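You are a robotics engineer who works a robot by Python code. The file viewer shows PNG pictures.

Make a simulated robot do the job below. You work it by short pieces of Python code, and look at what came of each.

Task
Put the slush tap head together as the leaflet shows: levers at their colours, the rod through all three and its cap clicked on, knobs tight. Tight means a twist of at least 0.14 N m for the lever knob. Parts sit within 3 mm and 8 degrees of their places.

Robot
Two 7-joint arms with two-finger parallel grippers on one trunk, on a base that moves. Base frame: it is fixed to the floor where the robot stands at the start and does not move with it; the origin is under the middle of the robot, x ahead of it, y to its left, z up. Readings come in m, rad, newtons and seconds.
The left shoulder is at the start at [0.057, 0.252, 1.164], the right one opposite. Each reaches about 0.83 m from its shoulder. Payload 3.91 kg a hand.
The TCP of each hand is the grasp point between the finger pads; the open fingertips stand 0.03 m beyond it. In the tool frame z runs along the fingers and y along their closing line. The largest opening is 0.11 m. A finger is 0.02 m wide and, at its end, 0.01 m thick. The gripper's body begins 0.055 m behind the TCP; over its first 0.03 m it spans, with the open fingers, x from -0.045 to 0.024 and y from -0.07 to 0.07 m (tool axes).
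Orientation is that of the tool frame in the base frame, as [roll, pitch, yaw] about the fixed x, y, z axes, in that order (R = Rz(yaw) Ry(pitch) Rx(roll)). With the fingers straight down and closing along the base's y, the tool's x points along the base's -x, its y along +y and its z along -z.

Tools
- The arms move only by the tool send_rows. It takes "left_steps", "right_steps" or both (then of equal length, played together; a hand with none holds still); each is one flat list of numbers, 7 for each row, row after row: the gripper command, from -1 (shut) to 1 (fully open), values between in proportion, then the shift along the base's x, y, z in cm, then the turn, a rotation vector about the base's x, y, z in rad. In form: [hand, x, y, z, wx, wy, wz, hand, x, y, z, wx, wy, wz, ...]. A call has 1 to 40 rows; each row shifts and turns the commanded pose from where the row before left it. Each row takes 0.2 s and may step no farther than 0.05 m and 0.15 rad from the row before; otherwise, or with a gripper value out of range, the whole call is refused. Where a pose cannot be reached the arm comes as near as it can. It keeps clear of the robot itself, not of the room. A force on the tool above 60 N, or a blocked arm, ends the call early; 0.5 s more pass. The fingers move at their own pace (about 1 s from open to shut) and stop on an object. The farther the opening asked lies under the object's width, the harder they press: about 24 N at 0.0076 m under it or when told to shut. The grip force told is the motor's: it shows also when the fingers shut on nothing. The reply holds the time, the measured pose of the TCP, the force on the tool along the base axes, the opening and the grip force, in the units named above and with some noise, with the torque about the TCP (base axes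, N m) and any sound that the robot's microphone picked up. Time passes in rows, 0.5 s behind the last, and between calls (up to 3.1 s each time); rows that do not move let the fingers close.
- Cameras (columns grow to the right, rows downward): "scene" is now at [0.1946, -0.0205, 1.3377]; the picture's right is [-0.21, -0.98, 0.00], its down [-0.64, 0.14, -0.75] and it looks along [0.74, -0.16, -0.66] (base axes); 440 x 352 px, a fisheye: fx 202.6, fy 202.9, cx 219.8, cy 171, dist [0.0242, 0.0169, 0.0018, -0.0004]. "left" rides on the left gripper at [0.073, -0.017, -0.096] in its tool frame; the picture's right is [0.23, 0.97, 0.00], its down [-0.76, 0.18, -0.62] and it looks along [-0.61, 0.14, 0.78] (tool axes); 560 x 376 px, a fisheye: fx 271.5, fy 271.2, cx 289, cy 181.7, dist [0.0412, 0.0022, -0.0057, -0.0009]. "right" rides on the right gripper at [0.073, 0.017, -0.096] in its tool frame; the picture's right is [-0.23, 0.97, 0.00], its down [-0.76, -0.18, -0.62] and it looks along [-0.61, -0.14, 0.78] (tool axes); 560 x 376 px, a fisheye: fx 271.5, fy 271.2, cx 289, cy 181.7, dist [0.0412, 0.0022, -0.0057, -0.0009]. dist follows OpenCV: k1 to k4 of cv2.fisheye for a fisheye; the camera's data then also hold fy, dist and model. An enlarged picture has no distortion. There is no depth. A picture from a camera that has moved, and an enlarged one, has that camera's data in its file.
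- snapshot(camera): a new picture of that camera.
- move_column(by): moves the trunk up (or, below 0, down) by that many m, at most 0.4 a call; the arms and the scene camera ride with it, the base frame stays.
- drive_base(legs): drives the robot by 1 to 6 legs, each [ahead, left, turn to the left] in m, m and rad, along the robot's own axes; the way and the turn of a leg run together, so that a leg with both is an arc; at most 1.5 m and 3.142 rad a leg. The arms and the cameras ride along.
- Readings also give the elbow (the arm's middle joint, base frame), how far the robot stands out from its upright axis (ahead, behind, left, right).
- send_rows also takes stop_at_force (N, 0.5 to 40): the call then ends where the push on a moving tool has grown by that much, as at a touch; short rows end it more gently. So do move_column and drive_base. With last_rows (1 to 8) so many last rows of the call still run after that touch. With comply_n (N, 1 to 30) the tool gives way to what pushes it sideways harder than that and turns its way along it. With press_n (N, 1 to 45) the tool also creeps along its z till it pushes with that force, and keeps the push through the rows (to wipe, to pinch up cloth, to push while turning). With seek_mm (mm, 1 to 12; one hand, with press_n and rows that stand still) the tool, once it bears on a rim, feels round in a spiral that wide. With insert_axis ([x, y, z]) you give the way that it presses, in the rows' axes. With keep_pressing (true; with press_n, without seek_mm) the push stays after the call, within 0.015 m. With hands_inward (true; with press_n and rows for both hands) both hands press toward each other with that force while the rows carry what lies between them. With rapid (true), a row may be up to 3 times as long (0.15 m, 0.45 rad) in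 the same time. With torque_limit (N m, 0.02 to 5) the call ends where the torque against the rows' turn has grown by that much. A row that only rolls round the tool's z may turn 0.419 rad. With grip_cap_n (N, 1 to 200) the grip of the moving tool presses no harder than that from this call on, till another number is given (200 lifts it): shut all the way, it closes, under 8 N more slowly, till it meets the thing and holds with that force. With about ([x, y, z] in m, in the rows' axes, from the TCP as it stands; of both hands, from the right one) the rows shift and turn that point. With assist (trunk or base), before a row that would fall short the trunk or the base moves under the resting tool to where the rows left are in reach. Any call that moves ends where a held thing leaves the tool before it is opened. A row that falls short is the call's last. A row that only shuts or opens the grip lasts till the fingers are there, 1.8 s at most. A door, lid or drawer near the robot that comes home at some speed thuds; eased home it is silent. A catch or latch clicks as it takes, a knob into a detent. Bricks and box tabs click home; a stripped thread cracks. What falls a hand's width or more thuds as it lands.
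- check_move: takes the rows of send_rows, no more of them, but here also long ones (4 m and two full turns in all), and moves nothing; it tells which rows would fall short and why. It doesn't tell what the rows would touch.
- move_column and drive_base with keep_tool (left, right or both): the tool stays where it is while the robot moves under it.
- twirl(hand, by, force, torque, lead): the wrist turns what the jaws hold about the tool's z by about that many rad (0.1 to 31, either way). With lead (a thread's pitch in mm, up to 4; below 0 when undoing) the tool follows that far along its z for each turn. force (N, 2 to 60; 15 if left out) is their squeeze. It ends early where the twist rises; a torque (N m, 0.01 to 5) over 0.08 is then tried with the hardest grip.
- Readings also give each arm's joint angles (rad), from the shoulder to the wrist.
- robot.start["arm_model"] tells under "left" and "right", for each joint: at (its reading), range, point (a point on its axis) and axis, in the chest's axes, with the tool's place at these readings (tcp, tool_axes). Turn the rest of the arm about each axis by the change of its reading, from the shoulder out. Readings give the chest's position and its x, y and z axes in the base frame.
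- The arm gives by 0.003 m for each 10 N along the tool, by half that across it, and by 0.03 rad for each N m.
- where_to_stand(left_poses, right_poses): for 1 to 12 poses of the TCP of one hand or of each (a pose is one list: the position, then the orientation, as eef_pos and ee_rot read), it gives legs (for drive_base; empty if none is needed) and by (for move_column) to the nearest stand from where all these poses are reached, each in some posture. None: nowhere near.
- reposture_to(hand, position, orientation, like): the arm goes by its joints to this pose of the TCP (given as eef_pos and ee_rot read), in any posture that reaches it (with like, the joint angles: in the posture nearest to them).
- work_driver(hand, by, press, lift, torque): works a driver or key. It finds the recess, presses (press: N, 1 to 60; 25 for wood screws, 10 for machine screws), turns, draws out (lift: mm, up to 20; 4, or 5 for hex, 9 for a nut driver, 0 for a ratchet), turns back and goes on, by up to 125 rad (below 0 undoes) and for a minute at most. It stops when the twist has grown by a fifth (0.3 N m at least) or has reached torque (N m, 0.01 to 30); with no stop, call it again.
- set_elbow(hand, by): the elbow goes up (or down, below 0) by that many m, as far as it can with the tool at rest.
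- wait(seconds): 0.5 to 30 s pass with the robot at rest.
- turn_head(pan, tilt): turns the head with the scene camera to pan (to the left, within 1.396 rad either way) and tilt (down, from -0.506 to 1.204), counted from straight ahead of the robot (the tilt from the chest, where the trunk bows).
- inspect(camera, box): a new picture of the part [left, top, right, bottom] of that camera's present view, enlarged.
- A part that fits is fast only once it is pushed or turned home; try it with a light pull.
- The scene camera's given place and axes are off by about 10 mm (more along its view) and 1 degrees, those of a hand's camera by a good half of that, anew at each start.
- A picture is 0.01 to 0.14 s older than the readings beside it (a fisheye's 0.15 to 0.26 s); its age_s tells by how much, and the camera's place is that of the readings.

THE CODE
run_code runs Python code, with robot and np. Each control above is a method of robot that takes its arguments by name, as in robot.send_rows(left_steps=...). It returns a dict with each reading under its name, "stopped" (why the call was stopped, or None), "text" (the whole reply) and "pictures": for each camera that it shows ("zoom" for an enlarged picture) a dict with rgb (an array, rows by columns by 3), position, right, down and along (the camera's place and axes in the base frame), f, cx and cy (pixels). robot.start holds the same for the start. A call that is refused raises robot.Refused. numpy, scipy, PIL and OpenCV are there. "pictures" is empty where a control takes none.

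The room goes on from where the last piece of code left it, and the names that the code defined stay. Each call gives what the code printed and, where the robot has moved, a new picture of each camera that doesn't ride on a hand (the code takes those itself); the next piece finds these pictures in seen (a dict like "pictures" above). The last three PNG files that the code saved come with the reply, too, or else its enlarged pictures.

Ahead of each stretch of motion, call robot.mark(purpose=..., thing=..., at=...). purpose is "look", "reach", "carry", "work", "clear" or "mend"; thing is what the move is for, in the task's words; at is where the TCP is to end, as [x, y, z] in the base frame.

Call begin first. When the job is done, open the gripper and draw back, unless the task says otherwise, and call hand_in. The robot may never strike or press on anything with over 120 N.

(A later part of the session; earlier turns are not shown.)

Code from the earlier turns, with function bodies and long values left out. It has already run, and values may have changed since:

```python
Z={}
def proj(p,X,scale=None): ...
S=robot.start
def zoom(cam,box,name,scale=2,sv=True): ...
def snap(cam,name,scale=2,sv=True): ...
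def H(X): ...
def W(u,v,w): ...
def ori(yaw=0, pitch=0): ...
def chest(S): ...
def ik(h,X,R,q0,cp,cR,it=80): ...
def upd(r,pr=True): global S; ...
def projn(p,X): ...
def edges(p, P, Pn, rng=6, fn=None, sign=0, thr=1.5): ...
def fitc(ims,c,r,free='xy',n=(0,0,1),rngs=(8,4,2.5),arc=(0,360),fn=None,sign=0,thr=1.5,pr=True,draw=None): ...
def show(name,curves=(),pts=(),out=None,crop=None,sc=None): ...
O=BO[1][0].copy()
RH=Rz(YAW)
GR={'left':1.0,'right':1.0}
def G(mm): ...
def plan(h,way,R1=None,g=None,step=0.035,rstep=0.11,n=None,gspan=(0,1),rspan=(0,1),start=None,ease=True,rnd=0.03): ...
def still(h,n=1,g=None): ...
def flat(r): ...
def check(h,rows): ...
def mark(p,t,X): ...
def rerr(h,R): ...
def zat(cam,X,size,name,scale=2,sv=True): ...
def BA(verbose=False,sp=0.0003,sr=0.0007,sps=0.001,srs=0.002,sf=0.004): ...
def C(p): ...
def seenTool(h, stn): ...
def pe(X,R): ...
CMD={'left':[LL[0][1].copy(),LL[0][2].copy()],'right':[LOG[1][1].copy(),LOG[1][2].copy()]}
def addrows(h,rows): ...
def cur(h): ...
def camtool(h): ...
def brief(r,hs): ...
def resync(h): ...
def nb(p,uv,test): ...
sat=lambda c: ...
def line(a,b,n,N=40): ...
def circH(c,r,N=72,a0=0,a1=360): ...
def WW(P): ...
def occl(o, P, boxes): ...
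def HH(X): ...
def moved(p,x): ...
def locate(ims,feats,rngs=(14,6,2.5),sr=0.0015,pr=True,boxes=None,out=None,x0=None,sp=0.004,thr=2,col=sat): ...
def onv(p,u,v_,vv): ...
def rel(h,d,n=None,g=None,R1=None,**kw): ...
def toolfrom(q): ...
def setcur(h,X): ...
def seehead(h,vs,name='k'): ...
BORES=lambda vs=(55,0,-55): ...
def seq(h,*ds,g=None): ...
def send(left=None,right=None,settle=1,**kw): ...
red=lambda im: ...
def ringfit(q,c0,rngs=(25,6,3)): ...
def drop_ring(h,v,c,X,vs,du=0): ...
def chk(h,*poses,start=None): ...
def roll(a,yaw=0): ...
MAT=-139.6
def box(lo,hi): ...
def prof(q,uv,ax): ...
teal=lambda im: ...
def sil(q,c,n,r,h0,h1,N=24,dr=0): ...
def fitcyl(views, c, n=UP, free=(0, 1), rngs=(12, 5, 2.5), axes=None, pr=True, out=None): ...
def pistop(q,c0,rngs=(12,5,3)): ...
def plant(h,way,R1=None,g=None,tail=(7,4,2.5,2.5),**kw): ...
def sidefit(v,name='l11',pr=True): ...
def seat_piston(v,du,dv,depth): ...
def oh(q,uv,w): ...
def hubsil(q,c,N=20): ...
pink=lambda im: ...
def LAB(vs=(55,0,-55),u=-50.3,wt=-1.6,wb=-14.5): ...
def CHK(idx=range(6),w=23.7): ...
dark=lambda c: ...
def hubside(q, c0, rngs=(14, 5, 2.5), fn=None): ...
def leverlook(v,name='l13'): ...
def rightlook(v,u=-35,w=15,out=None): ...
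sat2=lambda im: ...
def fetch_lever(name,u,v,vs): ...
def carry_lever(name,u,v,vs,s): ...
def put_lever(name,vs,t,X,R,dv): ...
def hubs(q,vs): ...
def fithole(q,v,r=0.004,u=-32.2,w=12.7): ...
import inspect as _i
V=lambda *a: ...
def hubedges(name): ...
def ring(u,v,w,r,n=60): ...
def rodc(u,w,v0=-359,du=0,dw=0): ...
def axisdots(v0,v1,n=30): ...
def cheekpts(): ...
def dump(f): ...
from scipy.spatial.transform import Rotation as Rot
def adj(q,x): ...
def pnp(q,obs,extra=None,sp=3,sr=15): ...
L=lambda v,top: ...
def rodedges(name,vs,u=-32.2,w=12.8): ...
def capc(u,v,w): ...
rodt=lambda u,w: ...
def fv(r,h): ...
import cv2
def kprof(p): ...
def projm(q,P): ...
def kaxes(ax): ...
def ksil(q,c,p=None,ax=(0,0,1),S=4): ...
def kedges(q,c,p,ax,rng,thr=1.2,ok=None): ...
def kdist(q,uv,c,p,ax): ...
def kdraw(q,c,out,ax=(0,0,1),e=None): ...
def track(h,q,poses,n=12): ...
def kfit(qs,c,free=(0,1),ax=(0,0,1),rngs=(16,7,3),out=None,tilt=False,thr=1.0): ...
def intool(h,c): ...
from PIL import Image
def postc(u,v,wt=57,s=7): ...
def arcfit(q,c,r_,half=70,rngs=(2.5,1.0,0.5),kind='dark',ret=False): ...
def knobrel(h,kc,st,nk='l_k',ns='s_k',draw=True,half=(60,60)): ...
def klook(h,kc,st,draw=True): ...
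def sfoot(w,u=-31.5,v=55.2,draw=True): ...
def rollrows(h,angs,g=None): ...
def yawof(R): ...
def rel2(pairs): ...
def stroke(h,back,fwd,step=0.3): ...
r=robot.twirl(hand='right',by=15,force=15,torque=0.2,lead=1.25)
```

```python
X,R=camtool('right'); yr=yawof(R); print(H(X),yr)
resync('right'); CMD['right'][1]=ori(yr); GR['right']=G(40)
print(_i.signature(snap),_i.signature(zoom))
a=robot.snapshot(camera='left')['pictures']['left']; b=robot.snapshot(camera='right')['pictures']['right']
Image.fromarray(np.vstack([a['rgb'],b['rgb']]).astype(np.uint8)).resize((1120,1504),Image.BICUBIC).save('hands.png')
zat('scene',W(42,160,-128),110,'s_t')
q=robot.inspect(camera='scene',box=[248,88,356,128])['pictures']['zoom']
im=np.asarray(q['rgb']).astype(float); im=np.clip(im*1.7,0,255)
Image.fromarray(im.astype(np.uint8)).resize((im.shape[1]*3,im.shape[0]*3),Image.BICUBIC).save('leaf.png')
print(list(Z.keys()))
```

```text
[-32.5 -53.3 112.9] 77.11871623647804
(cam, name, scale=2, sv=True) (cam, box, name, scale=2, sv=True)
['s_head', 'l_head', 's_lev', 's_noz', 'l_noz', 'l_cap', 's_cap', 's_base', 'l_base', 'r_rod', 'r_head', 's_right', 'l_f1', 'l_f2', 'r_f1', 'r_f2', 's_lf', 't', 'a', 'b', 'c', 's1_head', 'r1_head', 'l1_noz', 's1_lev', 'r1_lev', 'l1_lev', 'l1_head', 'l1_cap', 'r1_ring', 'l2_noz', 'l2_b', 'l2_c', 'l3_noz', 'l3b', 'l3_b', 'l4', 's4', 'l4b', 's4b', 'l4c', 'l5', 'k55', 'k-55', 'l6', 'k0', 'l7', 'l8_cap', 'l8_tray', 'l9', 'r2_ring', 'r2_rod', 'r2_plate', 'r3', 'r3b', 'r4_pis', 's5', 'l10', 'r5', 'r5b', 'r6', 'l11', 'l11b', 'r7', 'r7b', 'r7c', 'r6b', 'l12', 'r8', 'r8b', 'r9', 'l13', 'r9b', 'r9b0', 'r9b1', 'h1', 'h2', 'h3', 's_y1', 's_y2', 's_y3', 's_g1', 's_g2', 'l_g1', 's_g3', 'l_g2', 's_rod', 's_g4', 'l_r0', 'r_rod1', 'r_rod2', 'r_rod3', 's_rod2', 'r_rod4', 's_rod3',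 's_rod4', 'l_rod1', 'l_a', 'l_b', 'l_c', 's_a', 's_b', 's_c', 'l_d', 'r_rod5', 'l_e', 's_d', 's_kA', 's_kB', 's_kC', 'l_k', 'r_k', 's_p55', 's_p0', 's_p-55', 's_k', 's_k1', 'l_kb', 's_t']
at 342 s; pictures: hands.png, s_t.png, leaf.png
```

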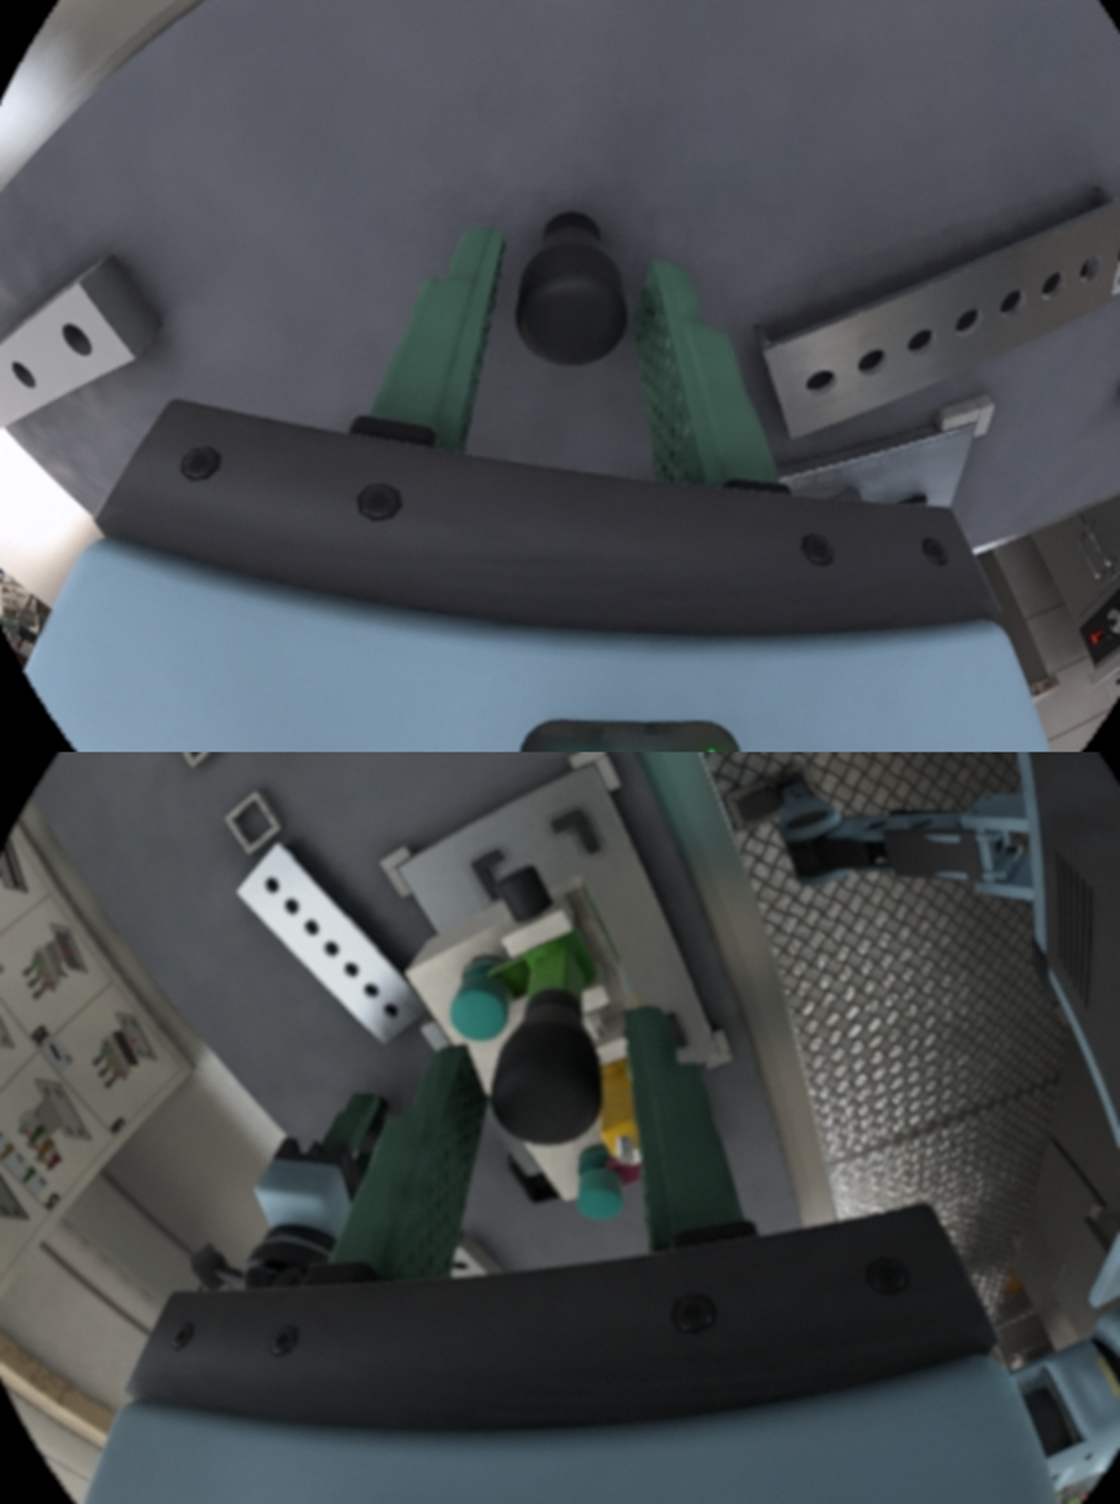

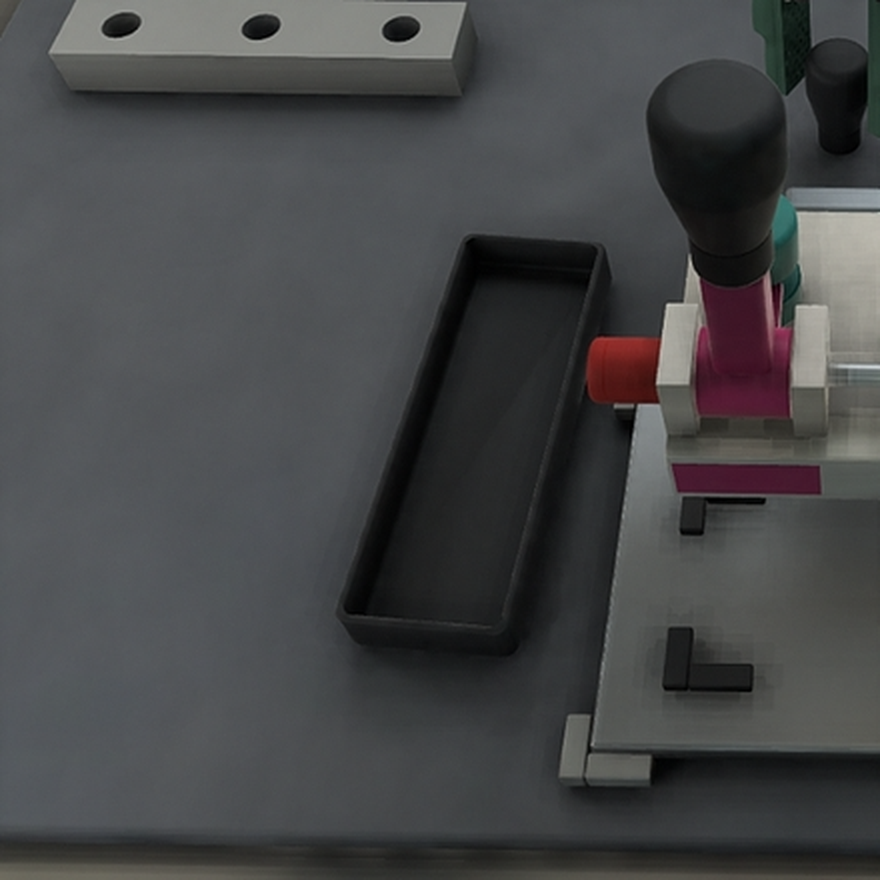

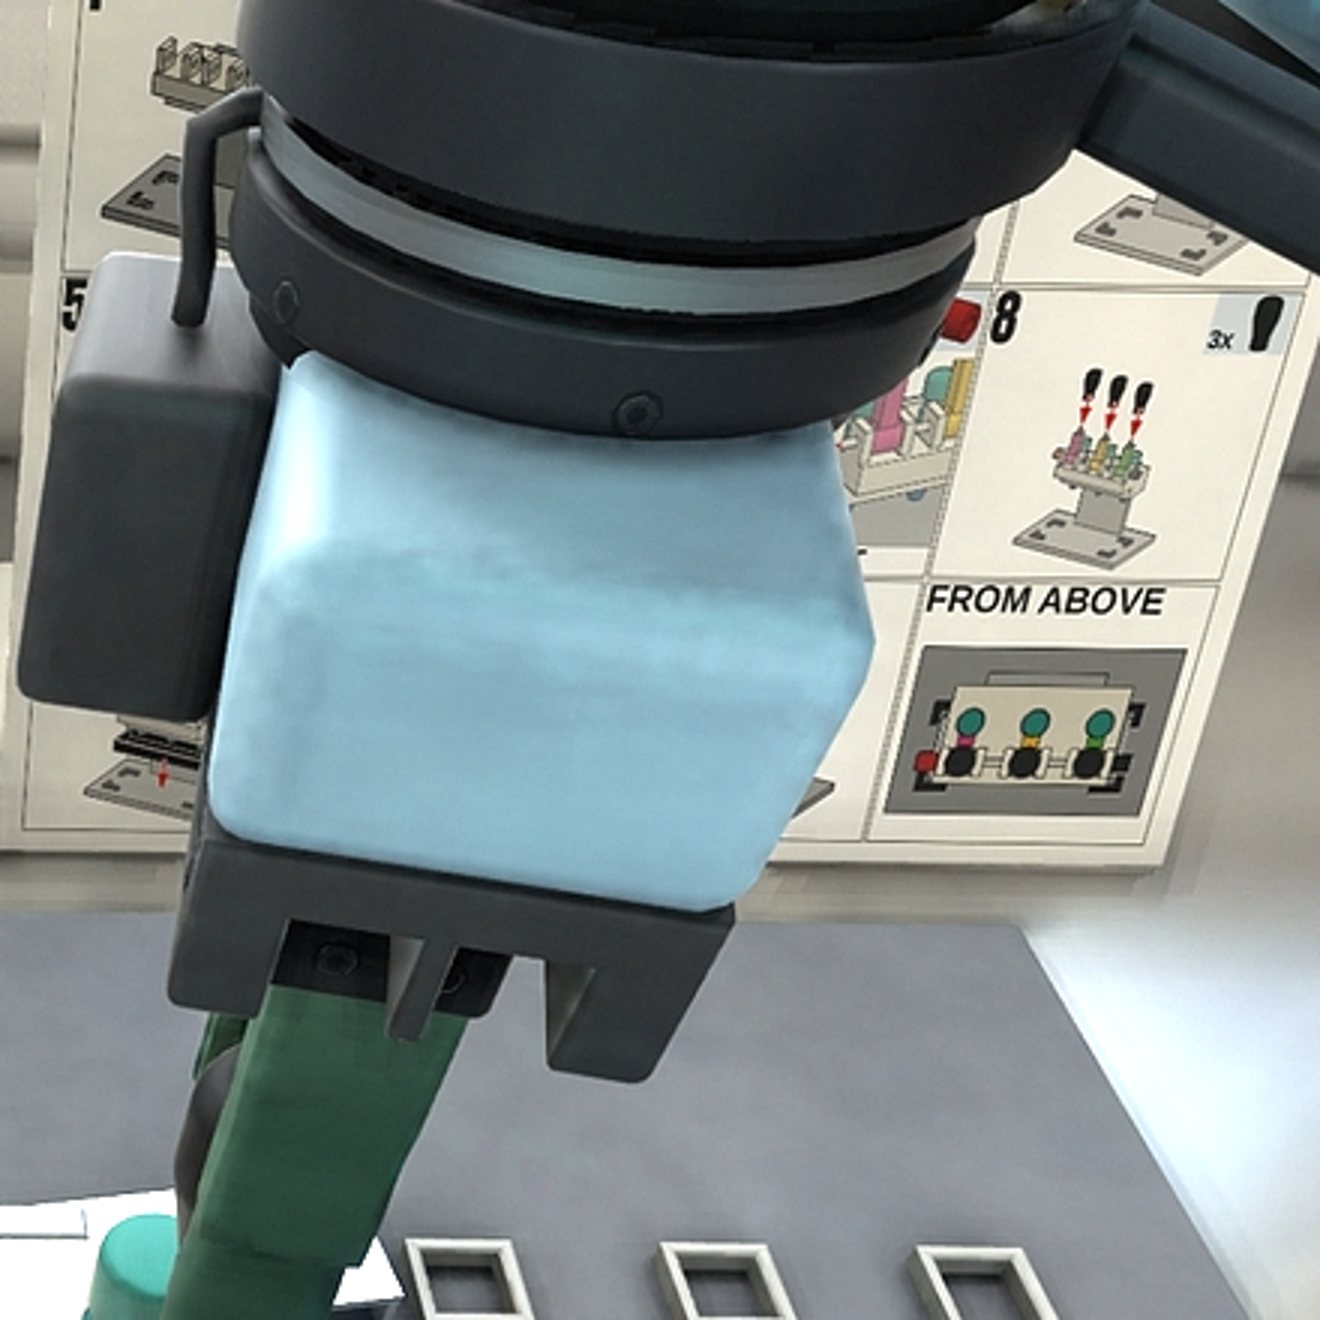

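```python
zoom('left',[365,130,465,230],'l_g1')
zoom('left',[460,75,560,175],'l_g2')
zat('right',W(130,-88,-126),110,'r_g')
```

```text
at 342 s; pictures: l_g1.png, l_g2.png, r_g.png
```

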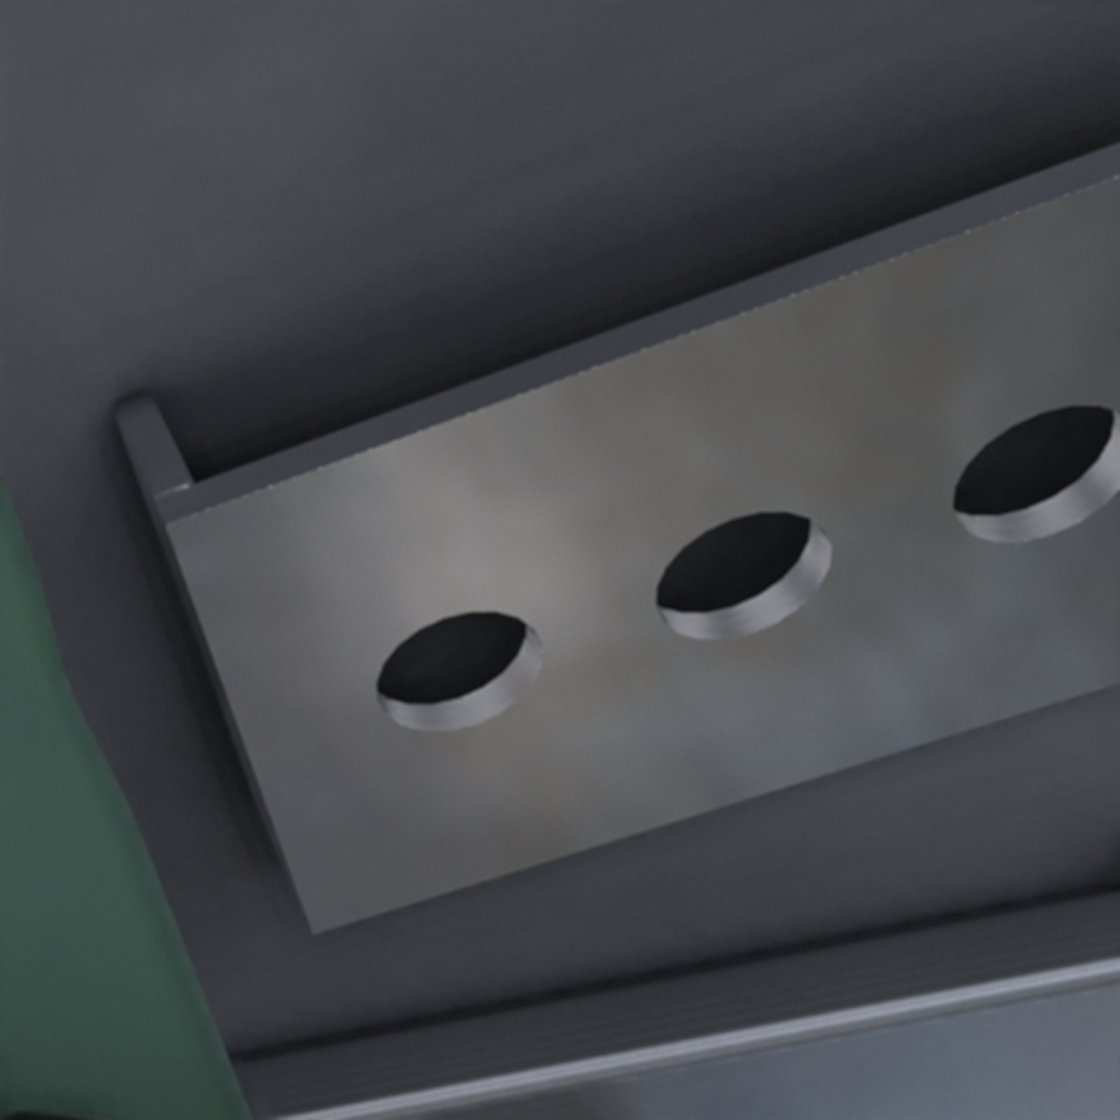

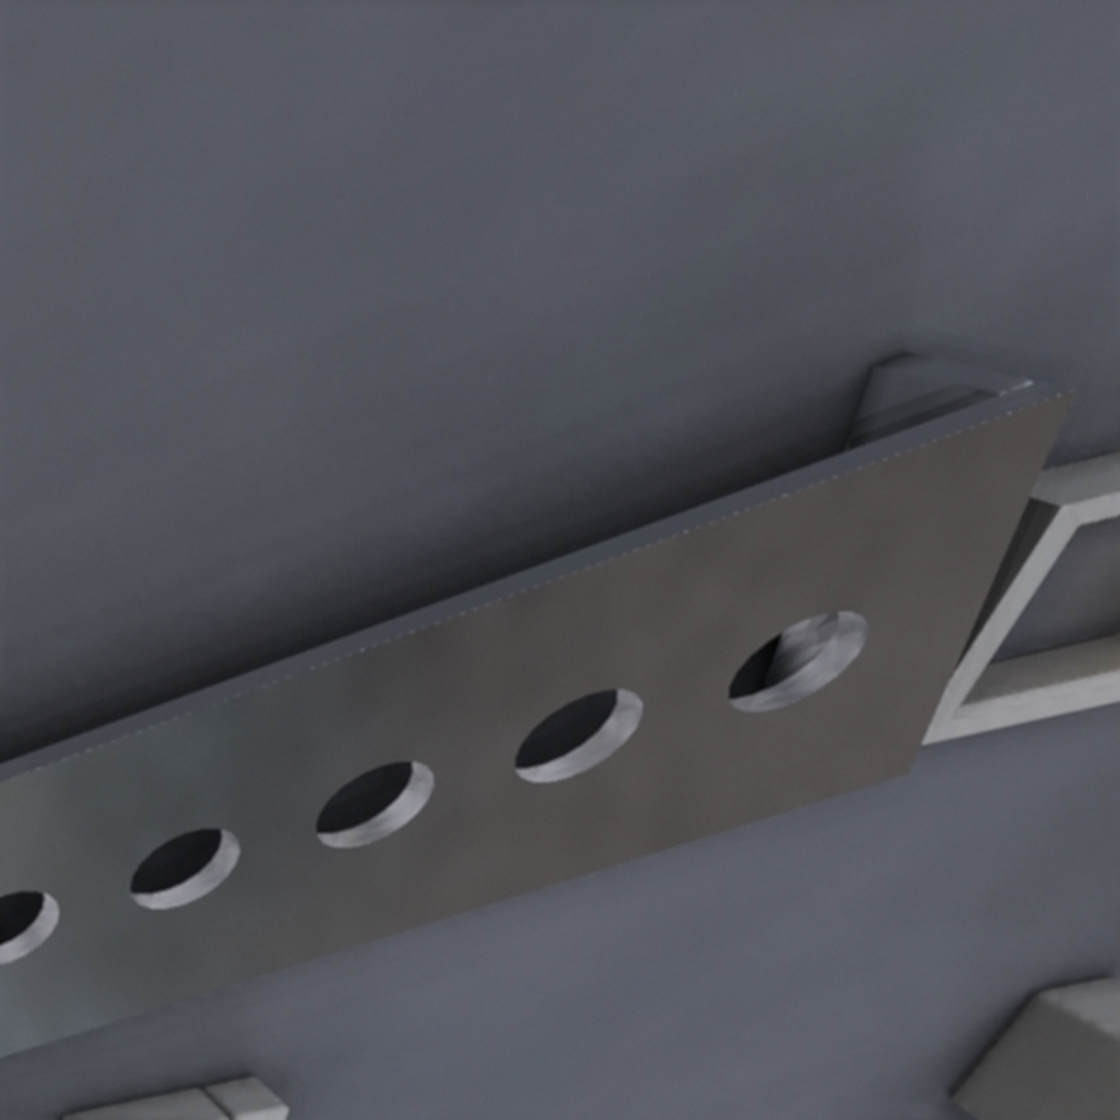

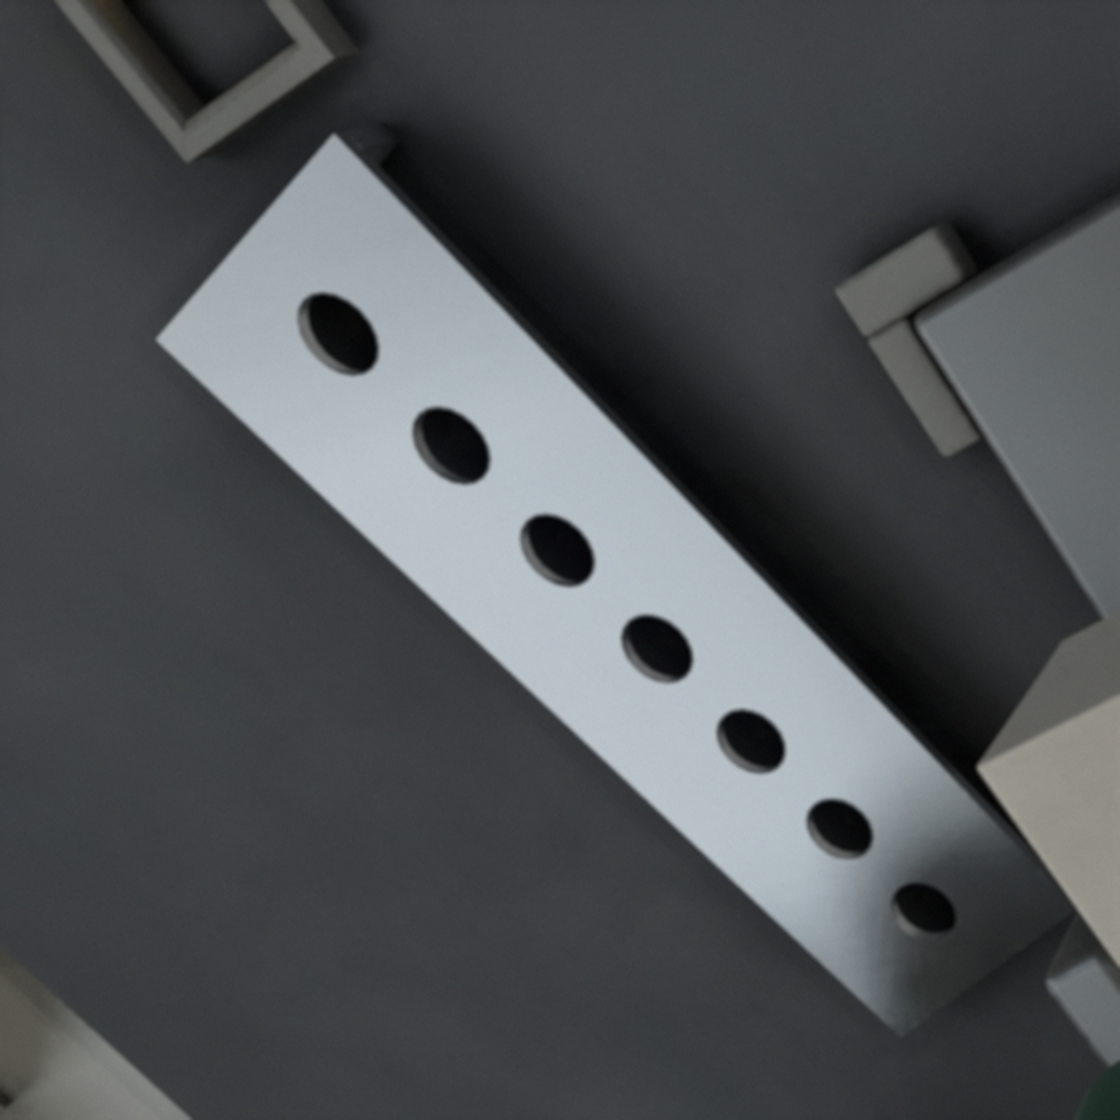

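```python
def tri2(*obs):
    A=[];B=[]
    for q,uv in obs:
        uv=(np.array(uv,float)+0.5)/2-0.5
        d=(np.array(q['along'])+(uv[0]-q['cx'])/q['f']*np.array(q['right'])+(uv[1]-q['cy'])/q['f']*np.array(q['down']))@RH; d/=np.linalg.norm(d)
        o=(np.array(q['position'])-O)@RH*1000; Pm=np.eye(3)-np.outer(d,d); A.append(Pm); B.append(Pm@o)
    A=np.vstack(A);B=np.concatenate(B); x,*_=np.linalg.lstsq(A,B,rcond=None); return np.round(x,1),round(np.linalg.norm(A@x-B),2)
g1,g2,rg=C('l_g1'),C('l_g2'),C('r_g')
print('BL',tri2((g1,(168,522)),(rg,(902,1036))))
print('BR',tri2((g2,(1073,393)),(rg,(156,340))))
print('FR',tri2((g2,(908,773)),(rg,(335,133))))
print('h1',tri2((g1,(460,671)),(rg,(924,908))),'h7',tri2((g2,(798,661)),(rg,(338,334))))
for w in (-126,-125):
    print(w,[oh(g1,p,w)[:2] for p in ((168,522),(314,933))],[oh(g2,p,w)[:2] for p in ((1073,393),(908,773))])
    print(w,[oh(rg,p,w)[:2] for p in ((902,1036),(156,340),(335,133))])
# heights along the back-left corner
def height(q,uv,uvtop,wtop):
    P=oh(q,uvtop,wtop); ws=np.linspace(wtop+5,wtop-25,301); U=np.array([proj(q,W(P[0],P[1],w)) for w in ws]); i=np.linalg.norm(U-np.array(uv),axis=1).argmin(); return round(wtop-ws[i],2),round(np.linalg.norm(U[i]-uv),1)
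print('plate',height(g1,(157,497),(168,522),-125.5),'leg',height(g1,(117,408),(168,522),-125.5),height(g2,(908,352),(1073,393),-125.5))
print('leg thick',oh(g1,(117,408),-138.5),oh(g1,(151,396),-138.5))
for nm,P in (('s_t1',W(122,154,-128)),('s_t2',W(-36,165,-128)),('s_b1',W(-25,80,-128)),('s_b2',W(-25,-80,-128))): zat('scene',P,40,nm,sv=False)
def tile(names,out,gam=0.6):
    ims=[(255*(np.asarray(Z[n]['rgb'])/255.)**gam).astype(np.uint8) for n in names]
    ims=[cv2.resize(i,None,fx=2,fy=2,interpolation=cv2.INTER_CUBIC) for i in ims]
    Image.fromarray(np.hstack(ims)).save(out+'.png')
tile(['s_t1','s_t2'],'t12'); tile(['s_b1','s_b2'],'b12',0.8)
```

```text
BL (array([ 140.3,   -7.6, -123. ]), np.float64(0.9))
BR (array([ 165.4, -156.7, -123. ]), np.float64(0.19))
FR (array([ 118.3, -165. , -123.6]), np.float64(0.19))
h1 (array([ 119.1,  -27.5, -123.3]), np.float64(0.54)) h7 (array([ 139.5, -145.2, -123.4]), np.float64(0.19))
-126 [array([137.9,  -8.8]), array([ 89.6, -16.9])] [array([ 163.3, -160.4]), array([ 115.8, -168.5])]
-126 [array([142.,  -6.]), array([ 167.6, -157.1]), array([ 119.6, -165.2])]
-125 [array([138.8,  -8.6]), array([ 90.8, -16.6])] [array([ 164. , -159.1]), array([ 116.8, -167.2])]
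-125 [array([141.4,  -6.3]), array([ 166.9, -157. ]), array([ 119. , -165.1])]
plate (np.float64(2.9), np.float64(1.1)) leg (np.float64(14.1), np.float64(1.7)) (np.float64(14.8), np.float64(1.4))
leg thick [ 139.2   -8.6 -138.5] [ 139.5  -11.2 -138.5]
at 342 s; pictures: t12.png, b12.png
```

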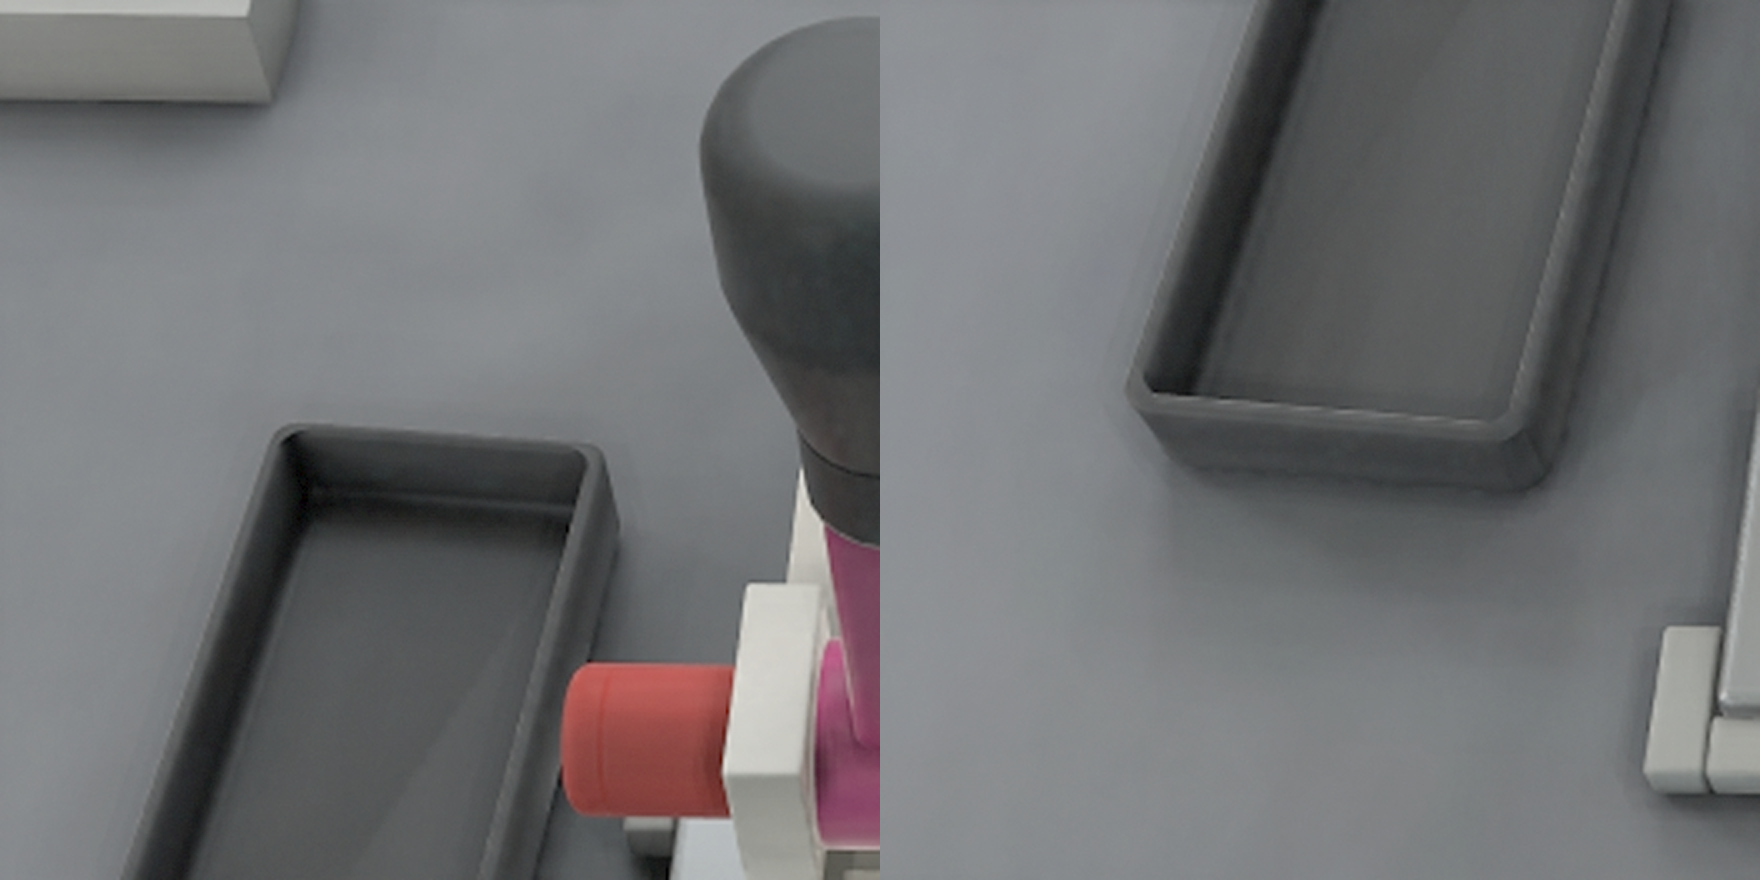

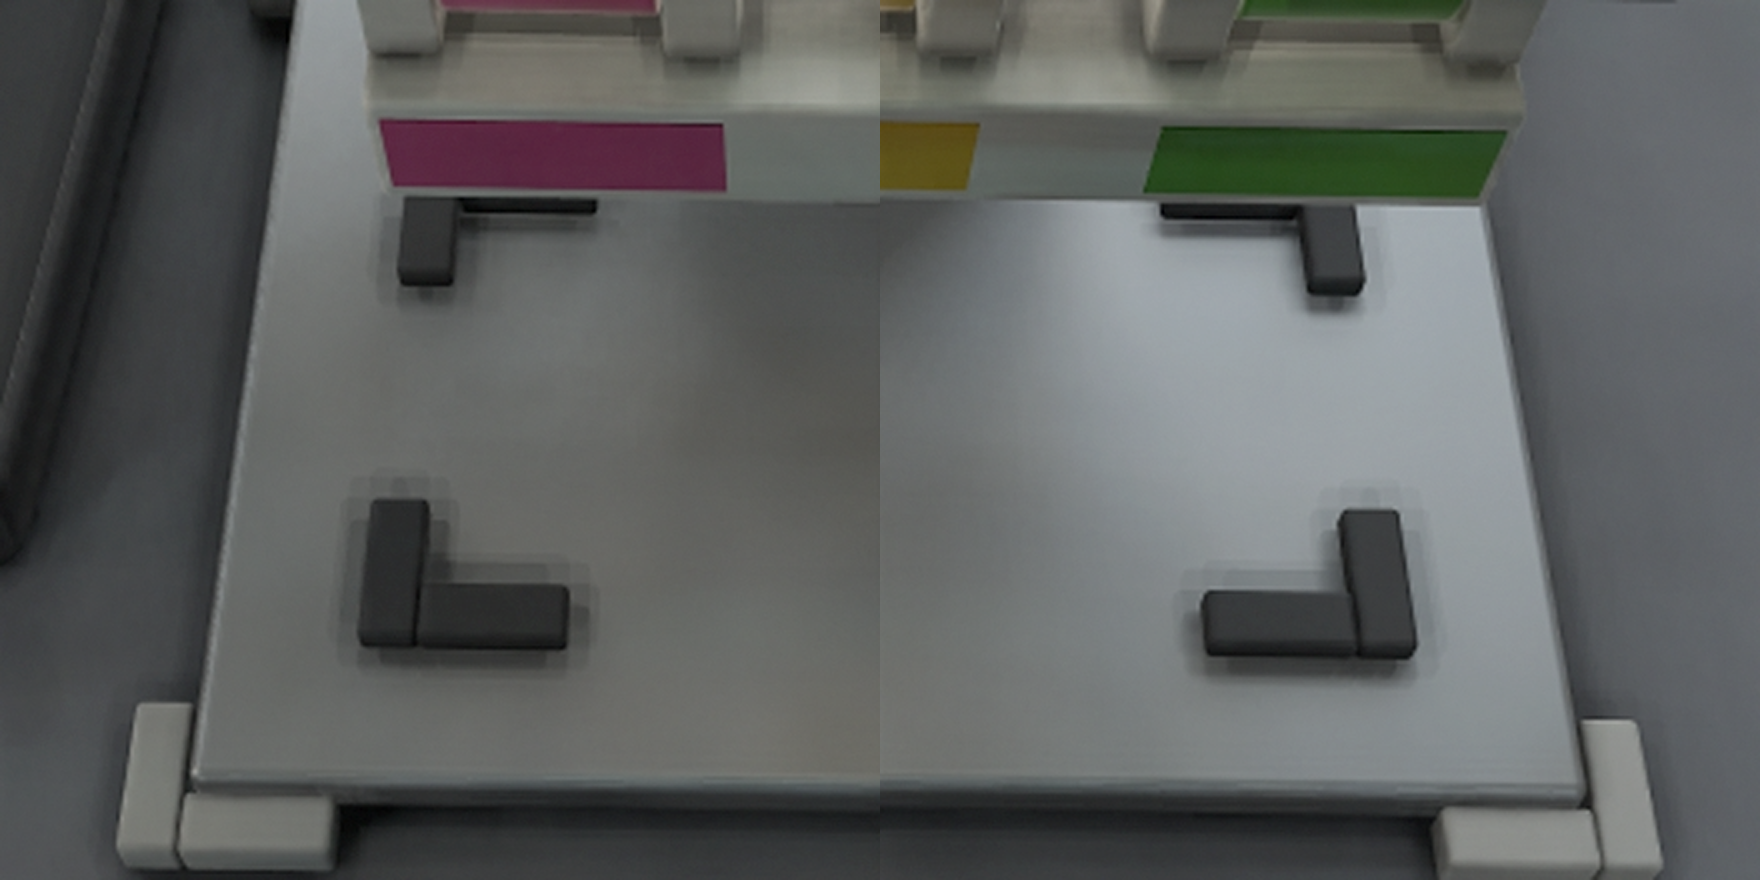

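```python
t1,t2,b1,b2=C('s_t1'),C('s_t2'),C('s_b1'),C('s_b2')
def rrect(c,L,Wd,ang,w,rad=4,n=40):
    a=np.radians(ang); e1=np.array([np.cos(a),np.sin(a)]); e2=np.array([-e1[1],e1[0]]); P=[]
    for sx,sy,a0 in ((1,1,0),(-1,1,90),(-1,-1,180),(1,-1,270)):
        for b in np.radians(np.linspace(a0,a0+90,5)): P.append(np.array(c)+e1*(sx*(L/2-rad)+rad*np.cos(b))+e2*(sy*(Wd/2-rad)+rad*np.sin(b)))
    P.append(P[0]); Q=[]
    for p0,p1 in zip(P[:-1],P[1:]):
        k=max(1,int(np.linalg.norm(p1-p0)/2.5)); Q+=[p0+(p1-p0)*s for s in np.arange(k)/k]
    return np.array([W(p[0],p[1],w) for p in Q])
print('near bottom',oh(t2,(330,472),MAT),oh(t2,(630,490),MAT))
for w in (-124.6,-123.6,-122.6):
    print(w,'near top outer',oh(t2,(290,418),w),oh(t2,(600,440),w),'far top outer',oh(t1,(320,424),w),oh(t1,(570,441),w))
    print('  left outer',oh(t2,(252,370),w),oh(t1,(262,460),w),' right inner',oh(t2,(640,380),w),oh(t1,(582,480),w),'near inner',oh(t2,(300,396),w))
print('right bottom',oh(t2,(688,420),MAT),oh(t1,(615,560),MAT))
for w in (-130.5,-131.6):
  print('plate w',w)
  print(' FL front bottom',oh(b1,(500,649),w),'FR',oh(b2,(400,657),w))
  print(' BL inner bottom',oh(b1,(530,213),w),'BR',oh(b2,(350,219),w))
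  print(' FL inner top',oh(b1,(500,585),w+3),'FR',oh(b2,(400,592),w+3))
  print(' left inner',oh(b1,(428,520),w),oh(b1,(453,270),w),'right inner',oh(b2,(461,530),w),oh(b2,(426,280),w))
  print(' arm ends',oh(b1,(569,640),w),oh(b2,(323,645),w),oh(b1,(400,499),w+3),oh(b1,(425,286),w))
print('plate front bottom',oh(b1,(600,805),MAT),'top',oh(b1,(600,783),-131.6),oh(b1,(600,783),-130.5))
```

```text
near bottom [ -39.7  186.4 -139.6] [ -41.7  144.  -139.6]
-124.6 near top outer [ -38.4  188.  -124.6] [ -40.9  145.1 -124.6] far top outer [ 123.4  176.5 -124.6] [ 120.5  134.5 -124.6]
  left outer [ -31.4  194.9 -124.6] [ 115.5  184.7 -124.6]  right inner [ -32.1  141.2 -124.6] [ 112.2  131.4 -124.6] near inner [ -35.2  187.4 -124.6]
-123.6 near top outer [ -38.8  187.6 -123.6] [ -41.4  144.8 -123.6] far top outer [ 122.6  176.1 -123.6] [ 119.7  134.2 -123.6]
  left outer [ -31.9  194.5 -123.6] [ 114.7  184.3 -123.6]  right inner [ -32.5  140.9 -123.6] [ 111.4  131.1 -123.6] near inner [ -35.6  187.  -123.6]
-122.6 near top outer [ -39.3  187.2 -122.6] [ -41.8  144.6 -122.6] far top outer [ 121.7  175.8 -122.6] [ 118.9  133.9 -122.6]
  left outer [ -32.3  194.1 -122.6] [ 113.9  183.9 -122.6]  right inner [ -33.   140.6 -122.6] [ 110.6  130.9 -122.6] near inner [ -36.1  186.6 -122.6]
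right bottom [ -31.2  137.6 -139.6] [ 107.2  127.5 -139.6]
plate w -130.5
 FL front bottom [ -56.3   69.7 -130.5] FR [ -56.5  -72.2 -130.5]
 BL inner bottom [  10.2   70.4 -130.5] BR [  10.1  -72.6 -130.5]
 FL inner top [ -48.5   70.  -127.5] FR [ -48.6  -72.6 -127.5]
 left inner [ -37.9   81.1 -130.5] [   0.7   80.9 -130.5] right inner [ -38.2  -82.8 -130.5] [   0.2  -82.6 -130.5]
 arm ends [ -54.9   60.5 -130.5] [ -55.   -62.  -130.5] [ -36.2   84.8 -127.5] [  -1.9   84.8 -130.5]
plate w -131.6
 FL front bottom [ -55.8   69.8 -131.6] FR [ -56.1  -72.5 -131.6]
 BL inner bottom [  10.9   70.6 -131.6] BR [  10.7  -72.8 -131.6]
 FL inner top [ -48.    70.2 -128.6] FR [ -48.1  -72.9 -128.6]
 left inner [ -37.5   81.2 -131.6] [   1.3   81.1 -131.6] right inner [ -37.7  -83.1 -131.6] [   0.8  -82.9 -131.6]
 arm ends [ -54.4   60.6 -131.6] [ -54.6  -62.2 -131.6] [ -35.7   85.  -128.6] [  -1.4   84.9 -131.6]
plate front bottom [ -74.1   55.6 -139.6] top [ -73.9   55.2 -131.6] [ -74.3   55.1 -130.5]
at 342 s; pictures: none, as the robot has not moved
```

```python
def tilt(az,th):
    # hand leans toward azimuth az (deg in head frame, 0=+u, 90=+v), camera on the low outer side
    a=np.radians(az); t=np.radians(th); o=np.array([np.cos(a),np.sin(a),0]); up=np.array([0,0,1.])
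    z=-o*np.sin(t)-up*np.cos(t); x=o*np.cos(t)-up*np.sin(t); y=np.cross(z,x)
    return RH@np.c_[x,y,z]
def tcp_tip(tip,R): return W(*tip)-R[:,2]*0.03
def pose(X,R): return list(map(float,X))+list(map(float,Rot.from_matrix(R).as_euler('xyz')))
TRAY=dict(c=np.array([39.9,160.7]),a=-4.1)
e=np.array([np.cos(np.radians(-4.1)),np.sin(np.radians(-4.1))])
for th,s in ((45,62),(40,66)):
    Rp=tilt(180-4.1,th); Xp=tcp_tip((*(TRAY['c']-e*s),MAT+12),Rp)
    Rq=tilt(90,th); Xq=tcp_tip((-18.9,s,-131.6+12),Rq); Xm=Xq+RH@np.array([0,0.09,0.02])
    print(th,H(Xp),H(Xq))
    print(robot.where_to_stand(left_poses=[pose(Xp,Rp),pose(Xp+[0,0,0.04],Rp),pose(Xm,Rq),pose(Xq,Rq)])['text'])
    chk('left',(W(-32,0,170),ori(60)),(W(-44,167,60),ori(0)),(Xp+[0,0,0.04],Rp),(Xp,Rp),(Xm,Rq),(Xq,Rq))
GC=np.array([129.0,-86.3]); GA=np.degrees(np.arctan2(-149.1,25.1)); print(GA)
eg=np.array([np.cos(np.radians(GA)),np.sin(np.radians(GA))])
Rg=tilt(GA,48); Xg=tcp_tip((*(GC+eg*63),-124),Rg); Rh=tilt(-90,48); Xh=tcp_tip((-18.9,-63,-107),Rh)
chk('right',(W(-32,-55,170),ori(yr)),(Xg+[0,0,0.05],Rg),(Xg,Rg),(Xg+RH@[0,-0.07,0.035],Rh),(Xh+RH@[0,-0.15,0.02],Rh),(Xh,Rh))
```

```text
45 [ -43.1  166.6 -106.4] [-18.9  83.2 -98.4]
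legs: [[-0.075, 0.0, 0.0]]
by: 0.0
left hand would fall short: row 1, 2, 3, 4, 5, 6 (row 1: the arm would meet the other arm; short by 0.073 m and 0.332 rad; another posture of the arm reaches the last pose; with assist the robot looks for a place from which the rows are in reach)
40 [ -45.2  166.8 -104.6] [-18.9  85.3 -96.6]
legs: [[-0.075, 0.0, 0.0]]
by: 0.0
left hand would fall short: row 1, 2, 3, 4, 5, 6 (row 1: the arm would meet the other arm; short by 0.073 m and 0.332 rad; another posture of the arm reaches the last pose; with assist the robot looks for a place from which the rows are in reach)
-80.44423037100574
every row is in reach
at 342 s; pictures: scene
```

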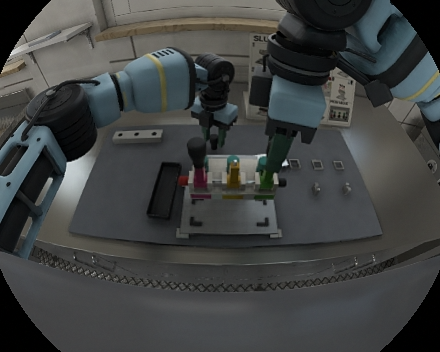

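```python
cp_,cR_=chest(S)
RNG=np.array(robot.start['arm_model']['left']['range'])
def best(h,X,R,cp=None,n=24,seed=0):
    rs=np.random.RandomState(seed); out=[]
    for i in range(n):
        q0=RNG[:,0]+(RNG[:,1]-RNG[:,0])*rs.uniform(0.15,0.85,7)
        q,err,m=ik(h,X,R,q0,cp_ if cp is None else cp,cR_)[:3]
        if err<0.002: out.append((round(float(m),2),np.round(q,2).tolist()))
    out.sort(reverse=True); return out[:3]
def pinchR(az,th):
    return tilt(az,th)
opts={}
Rp=tilt(175.9,40); opts['near 40']=(tcp_tip((*(TRAY['c']-e*64),MAT+12),Rp),Rp)
Rp=tilt(-4.1,40); opts['far 40']=(tcp_tip((*(TRAY['c']+e*64),MAT+12),Rp),Rp)
Rp=tilt(85.9,45); opts['far pinch']=(tcp_tip((*(TRAY['c']+e*78.5),MAT+14),Rp),Rp)
Rp=tilt(180,45); opts['pinch final left']=(tcp_tip((-25,78.5,-117),Rp),Rp)
Rp=tilt(180,45); opts['pinch final right']=(tcp_tip((-25,-78.5,-117),Rp),Rp)
Rp=tilt(90,40); opts['final 40']=(tcp_tip((-19,66,-119.6),Rp),Rp)
for k,(X,R) in opts.items():
    print(k,best('left',X,R))
print('up',best('left',*opts['near 40'],cp=cp_+[0,0,0.09]))
print('up, final',best('left',*opts['final 40'],cp=cp_+[0,0,0.09]))
for k,(X,R) in opts.items(): print(k,robot.where_to_stand(left_poses=[pose(X,R)])['text'].replace('\n',' '))
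```

```text
near 40 []
far 40 [(0.2, [2.05, 0.07, -2.25, 0.75, -0.7, 1.81, 0.44]), (0.2, [2.04, 0.08, -2.24, 0.75, 2.43, -1.81, -2.7]), (0.2, [2.04, 0.08, -2.24, 0.75, 2.43, -1.81, -2.7])]
far pinch [(0.89, [1.54, 0.8, -1.26, 1.57, 1.94, -1.12, -1.09]), (0.74, [1.36, 0.74, -0.97, 1.57, 1.78, -1.27, -1.04]), (0.68, [1.97, 0.8, -1.89, 1.57, -0.78, 0.85, 1.84])]
pinch final left [(0.07, [2.18, 0.14, -2.14, 2.44, -2.43, 1.66, -0.71]), (0.07, [2.06, 0.21, -2.06, 2.44, 0.66, -1.75, 2.32]), (0.07, [0.39, -0.09, -0.81, 2.44, 2.52, 1.8, -2.72])]
pinch final right [(0.18, [2.02, -0.22, -1.92, 1.98, -2.3, 1.73, -0.87]), (0.07, [0.57, -0.33, -1.09, 1.98, 2.41, 1.84, -2.42]), (0.07, [0.57, -0.33, -1.09, 1.98, 2.41, 1.84, -2.42])]
final 40 [(0.34, [1.1, 0.67, -0.86, 2.18, 1.31, -1.33, -0.41]), (0.34, [1.08, 0.65, -0.83, 2.18, 1.3, -1.35, -0.41]), (0.34, [1.05, 0.63, -0.79, 2.18, 1.29, -1.38, -0.42])]
up [(0.1, [1.62, 0.7, -2.03, 2.41, 0.17, -1.54, 1.87]), (0.1, [0.49, 0.57, -0.85, 2.41, -0.12, -1.57, 0.91]), (0.1, [0.24, 0.29, -0.56, 2.41, -0.22, -1.5, 0.52])]
up, final [(0.47, [0.94, 0.66, -0.91, 2.05, 1.2, -1.19, -0.58]), (0.47, [0.85, 0.59, -0.79, 2.05, 1.15, -1.29, -0.63]), (0.47, [0.83, 0.58, -0.77, 2.05, 1.15, -1.31, -0.63])]
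near 40 legs: [[0.0, 0.075, 0.0]] by: 0.0
far 40 legs: [[0.0, 0.0, -0.262]] by: -0.2
far pinch legs: [] by: 0.0
pinch final left legs: [] by: 0.0
pinch final right legs: [[0.0, -0.075, 0.0]] by: 0.0
final 40 legs: [] by: 0.0
at 342 s; pictures: scene
```

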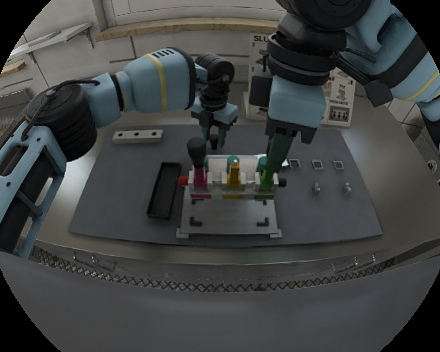

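```python
for th,s in ((42,64),(40,66),(37,68)):
    Rp=tilt(-4.1,th); Xp=tcp_tip((*(TRAY['c']+e*s),MAT+12),Rp)
    Rq=tilt(90,th); Xq=tcp_tip((-18.9,s,-131.6+12),Rq); Xm=Xq+RH@np.array([0,0.13,0.025])
    print(th,H(Xp),H(Xq))
    poses=[(W(190,41,0),ori(150)),(W(110,150,0),ori(176)),(Xp+[0,0,0.04],Rp),(Xp,Rp),(Xp+[0,0,0.03],Rp),(W(70,240,-70),tilt(45,th)),(Xm,Rq),(Xq,Rq)]
    chk('left',*poses)
    for o in track('left',np.array(r['left_joint angles']),[cur('left')]+poses): print('   ',o)
```

```text
42 [ 123.8  154.7 -105.3] [-18.9  84.1 -97.3]
every row is in reach
    ([2.12, 0.08, -1.67, 1.01, -1.41, 1.57, 0.4], [np.float64(0.0), np.float64(0.4408)])
    ([2.18, 0.52, -1.7, 1.65, -1.41, 1.52, 1.04], [np.float64(0.0), np.float64(0.4828)])
    ([2.11, 0.06, -2.27, 0.74, -0.64, 1.89, 0.44], [np.float64(0.0001), np.float64(0.1193)])
    ([2.02, 0.04, -2.26, 0.68, -0.69, 1.86, 0.41], [np.float64(0.0001), np.float64(0.1465)])
    ([2.09, 0.06, -2.27, 0.73, -0.65, 1.88, 0.44], [np.float64(0.0001), np.float64(0.1275)])
    ([2.24, 0.7, -2.22, 1.45, -0.56, 1.36, 1.15], [np.float64(0.0), np.float64(0.3497)])
    ([2.32, 1.16, -2.22, 2.19, -1.04, 0.67, 2.18], [np.float64(0.0), np.float64(0.3253)])
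    ([2.28, 0.69, -2.26, 2.17, -1.35, 0.32, 2.73], [np.float64(0.0001), np.float64(0.2712)])
40 [ 125.   154.6 -104.6] [-18.9  85.3 -96.6]
every row is in reach
    ([2.12, 0.08, -1.67, 1.01, -1.41, 1.57, 0.4], [np.float64(0.0), np.float64(0.4408)])
    ([2.18, 0.52, -1.7, 1.65, -1.41, 1.52, 1.04], [np.float64(0.0), np.float64(0.4828)])
    ([2.13, 0.08, -2.26, 0.79, -0.66, 1.85, 0.46], [np.float64(0.0001), np.float64(0.1618)])
    ([2.04, 0.06, -2.26, 0.73, -0.7, 1.81, 0.43], [np.float64(0.0001), np.float64(0.1926)])
    ([2.11, 0.08, -2.26, 0.78, -0.67, 1.84, 0.45], [np.float64(0.0001), np.float64(0.1707)])
    ([2.25, 0.71, -2.22, 1.47, -0.59, 1.33, 1.17], [np.float64(0.0), np.float64(0.3497)])
    ([2.33, 1.15, -2.22, 2.19, -1.08, 0.69, 2.23], [np.float64(0.0), np.float64(0.3185)])
    ([2.31, 0.67, -2.28, 2.18, -1.37, 0.34, 2.77], [np.float64(0.0001), np.float64(0.2307)])
37 [ 125.7  154.5 -103.6] [-18.9  86.1 -95.6]
every row is in reach
    ([2.12, 0.08, -1.67, 1.01, -1.41, 1.57, 0.4], [np.float64(0.0), np.float64(0.4408)])
    ([2.18, 0.52, -1.7, 1.65, -1.41, 1.52, 1.04], [np.float64(0.0), np.float64(0.4828)])
    ([2.16, 0.11, -2.25, 0.87, -0.68, 1.78, 0.48], [np.float64(0.0), np.float64(0.2264)])
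    ([2.07, 0.1, -2.24, 0.82, -0.73, 1.75, 0.46], [np.float64(0.0), np.float64(0.2613)])
    ([2.14, 0.11, -2.25, 0.86, -0.69, 1.77, 0.48], [np.float64(0.0), np.float64(0.2361)])
    ([2.27, 0.71, -2.22, 1.51, -0.64, 1.3, 1.21], [np.float64(0.0), np.float64(0.3497)])
    ([2.35, 1.13, -2.22, 2.2, -1.14, 0.72, 2.31], [np.float64(0.0), np.float64(0.3086)])
    ([2.35, 0.64, -2.3, 2.18, -1.39, 0.36, 2.83], [np.float64(0.0002), np.float64(0.1725)])
at 342 s; pictures: scene
```

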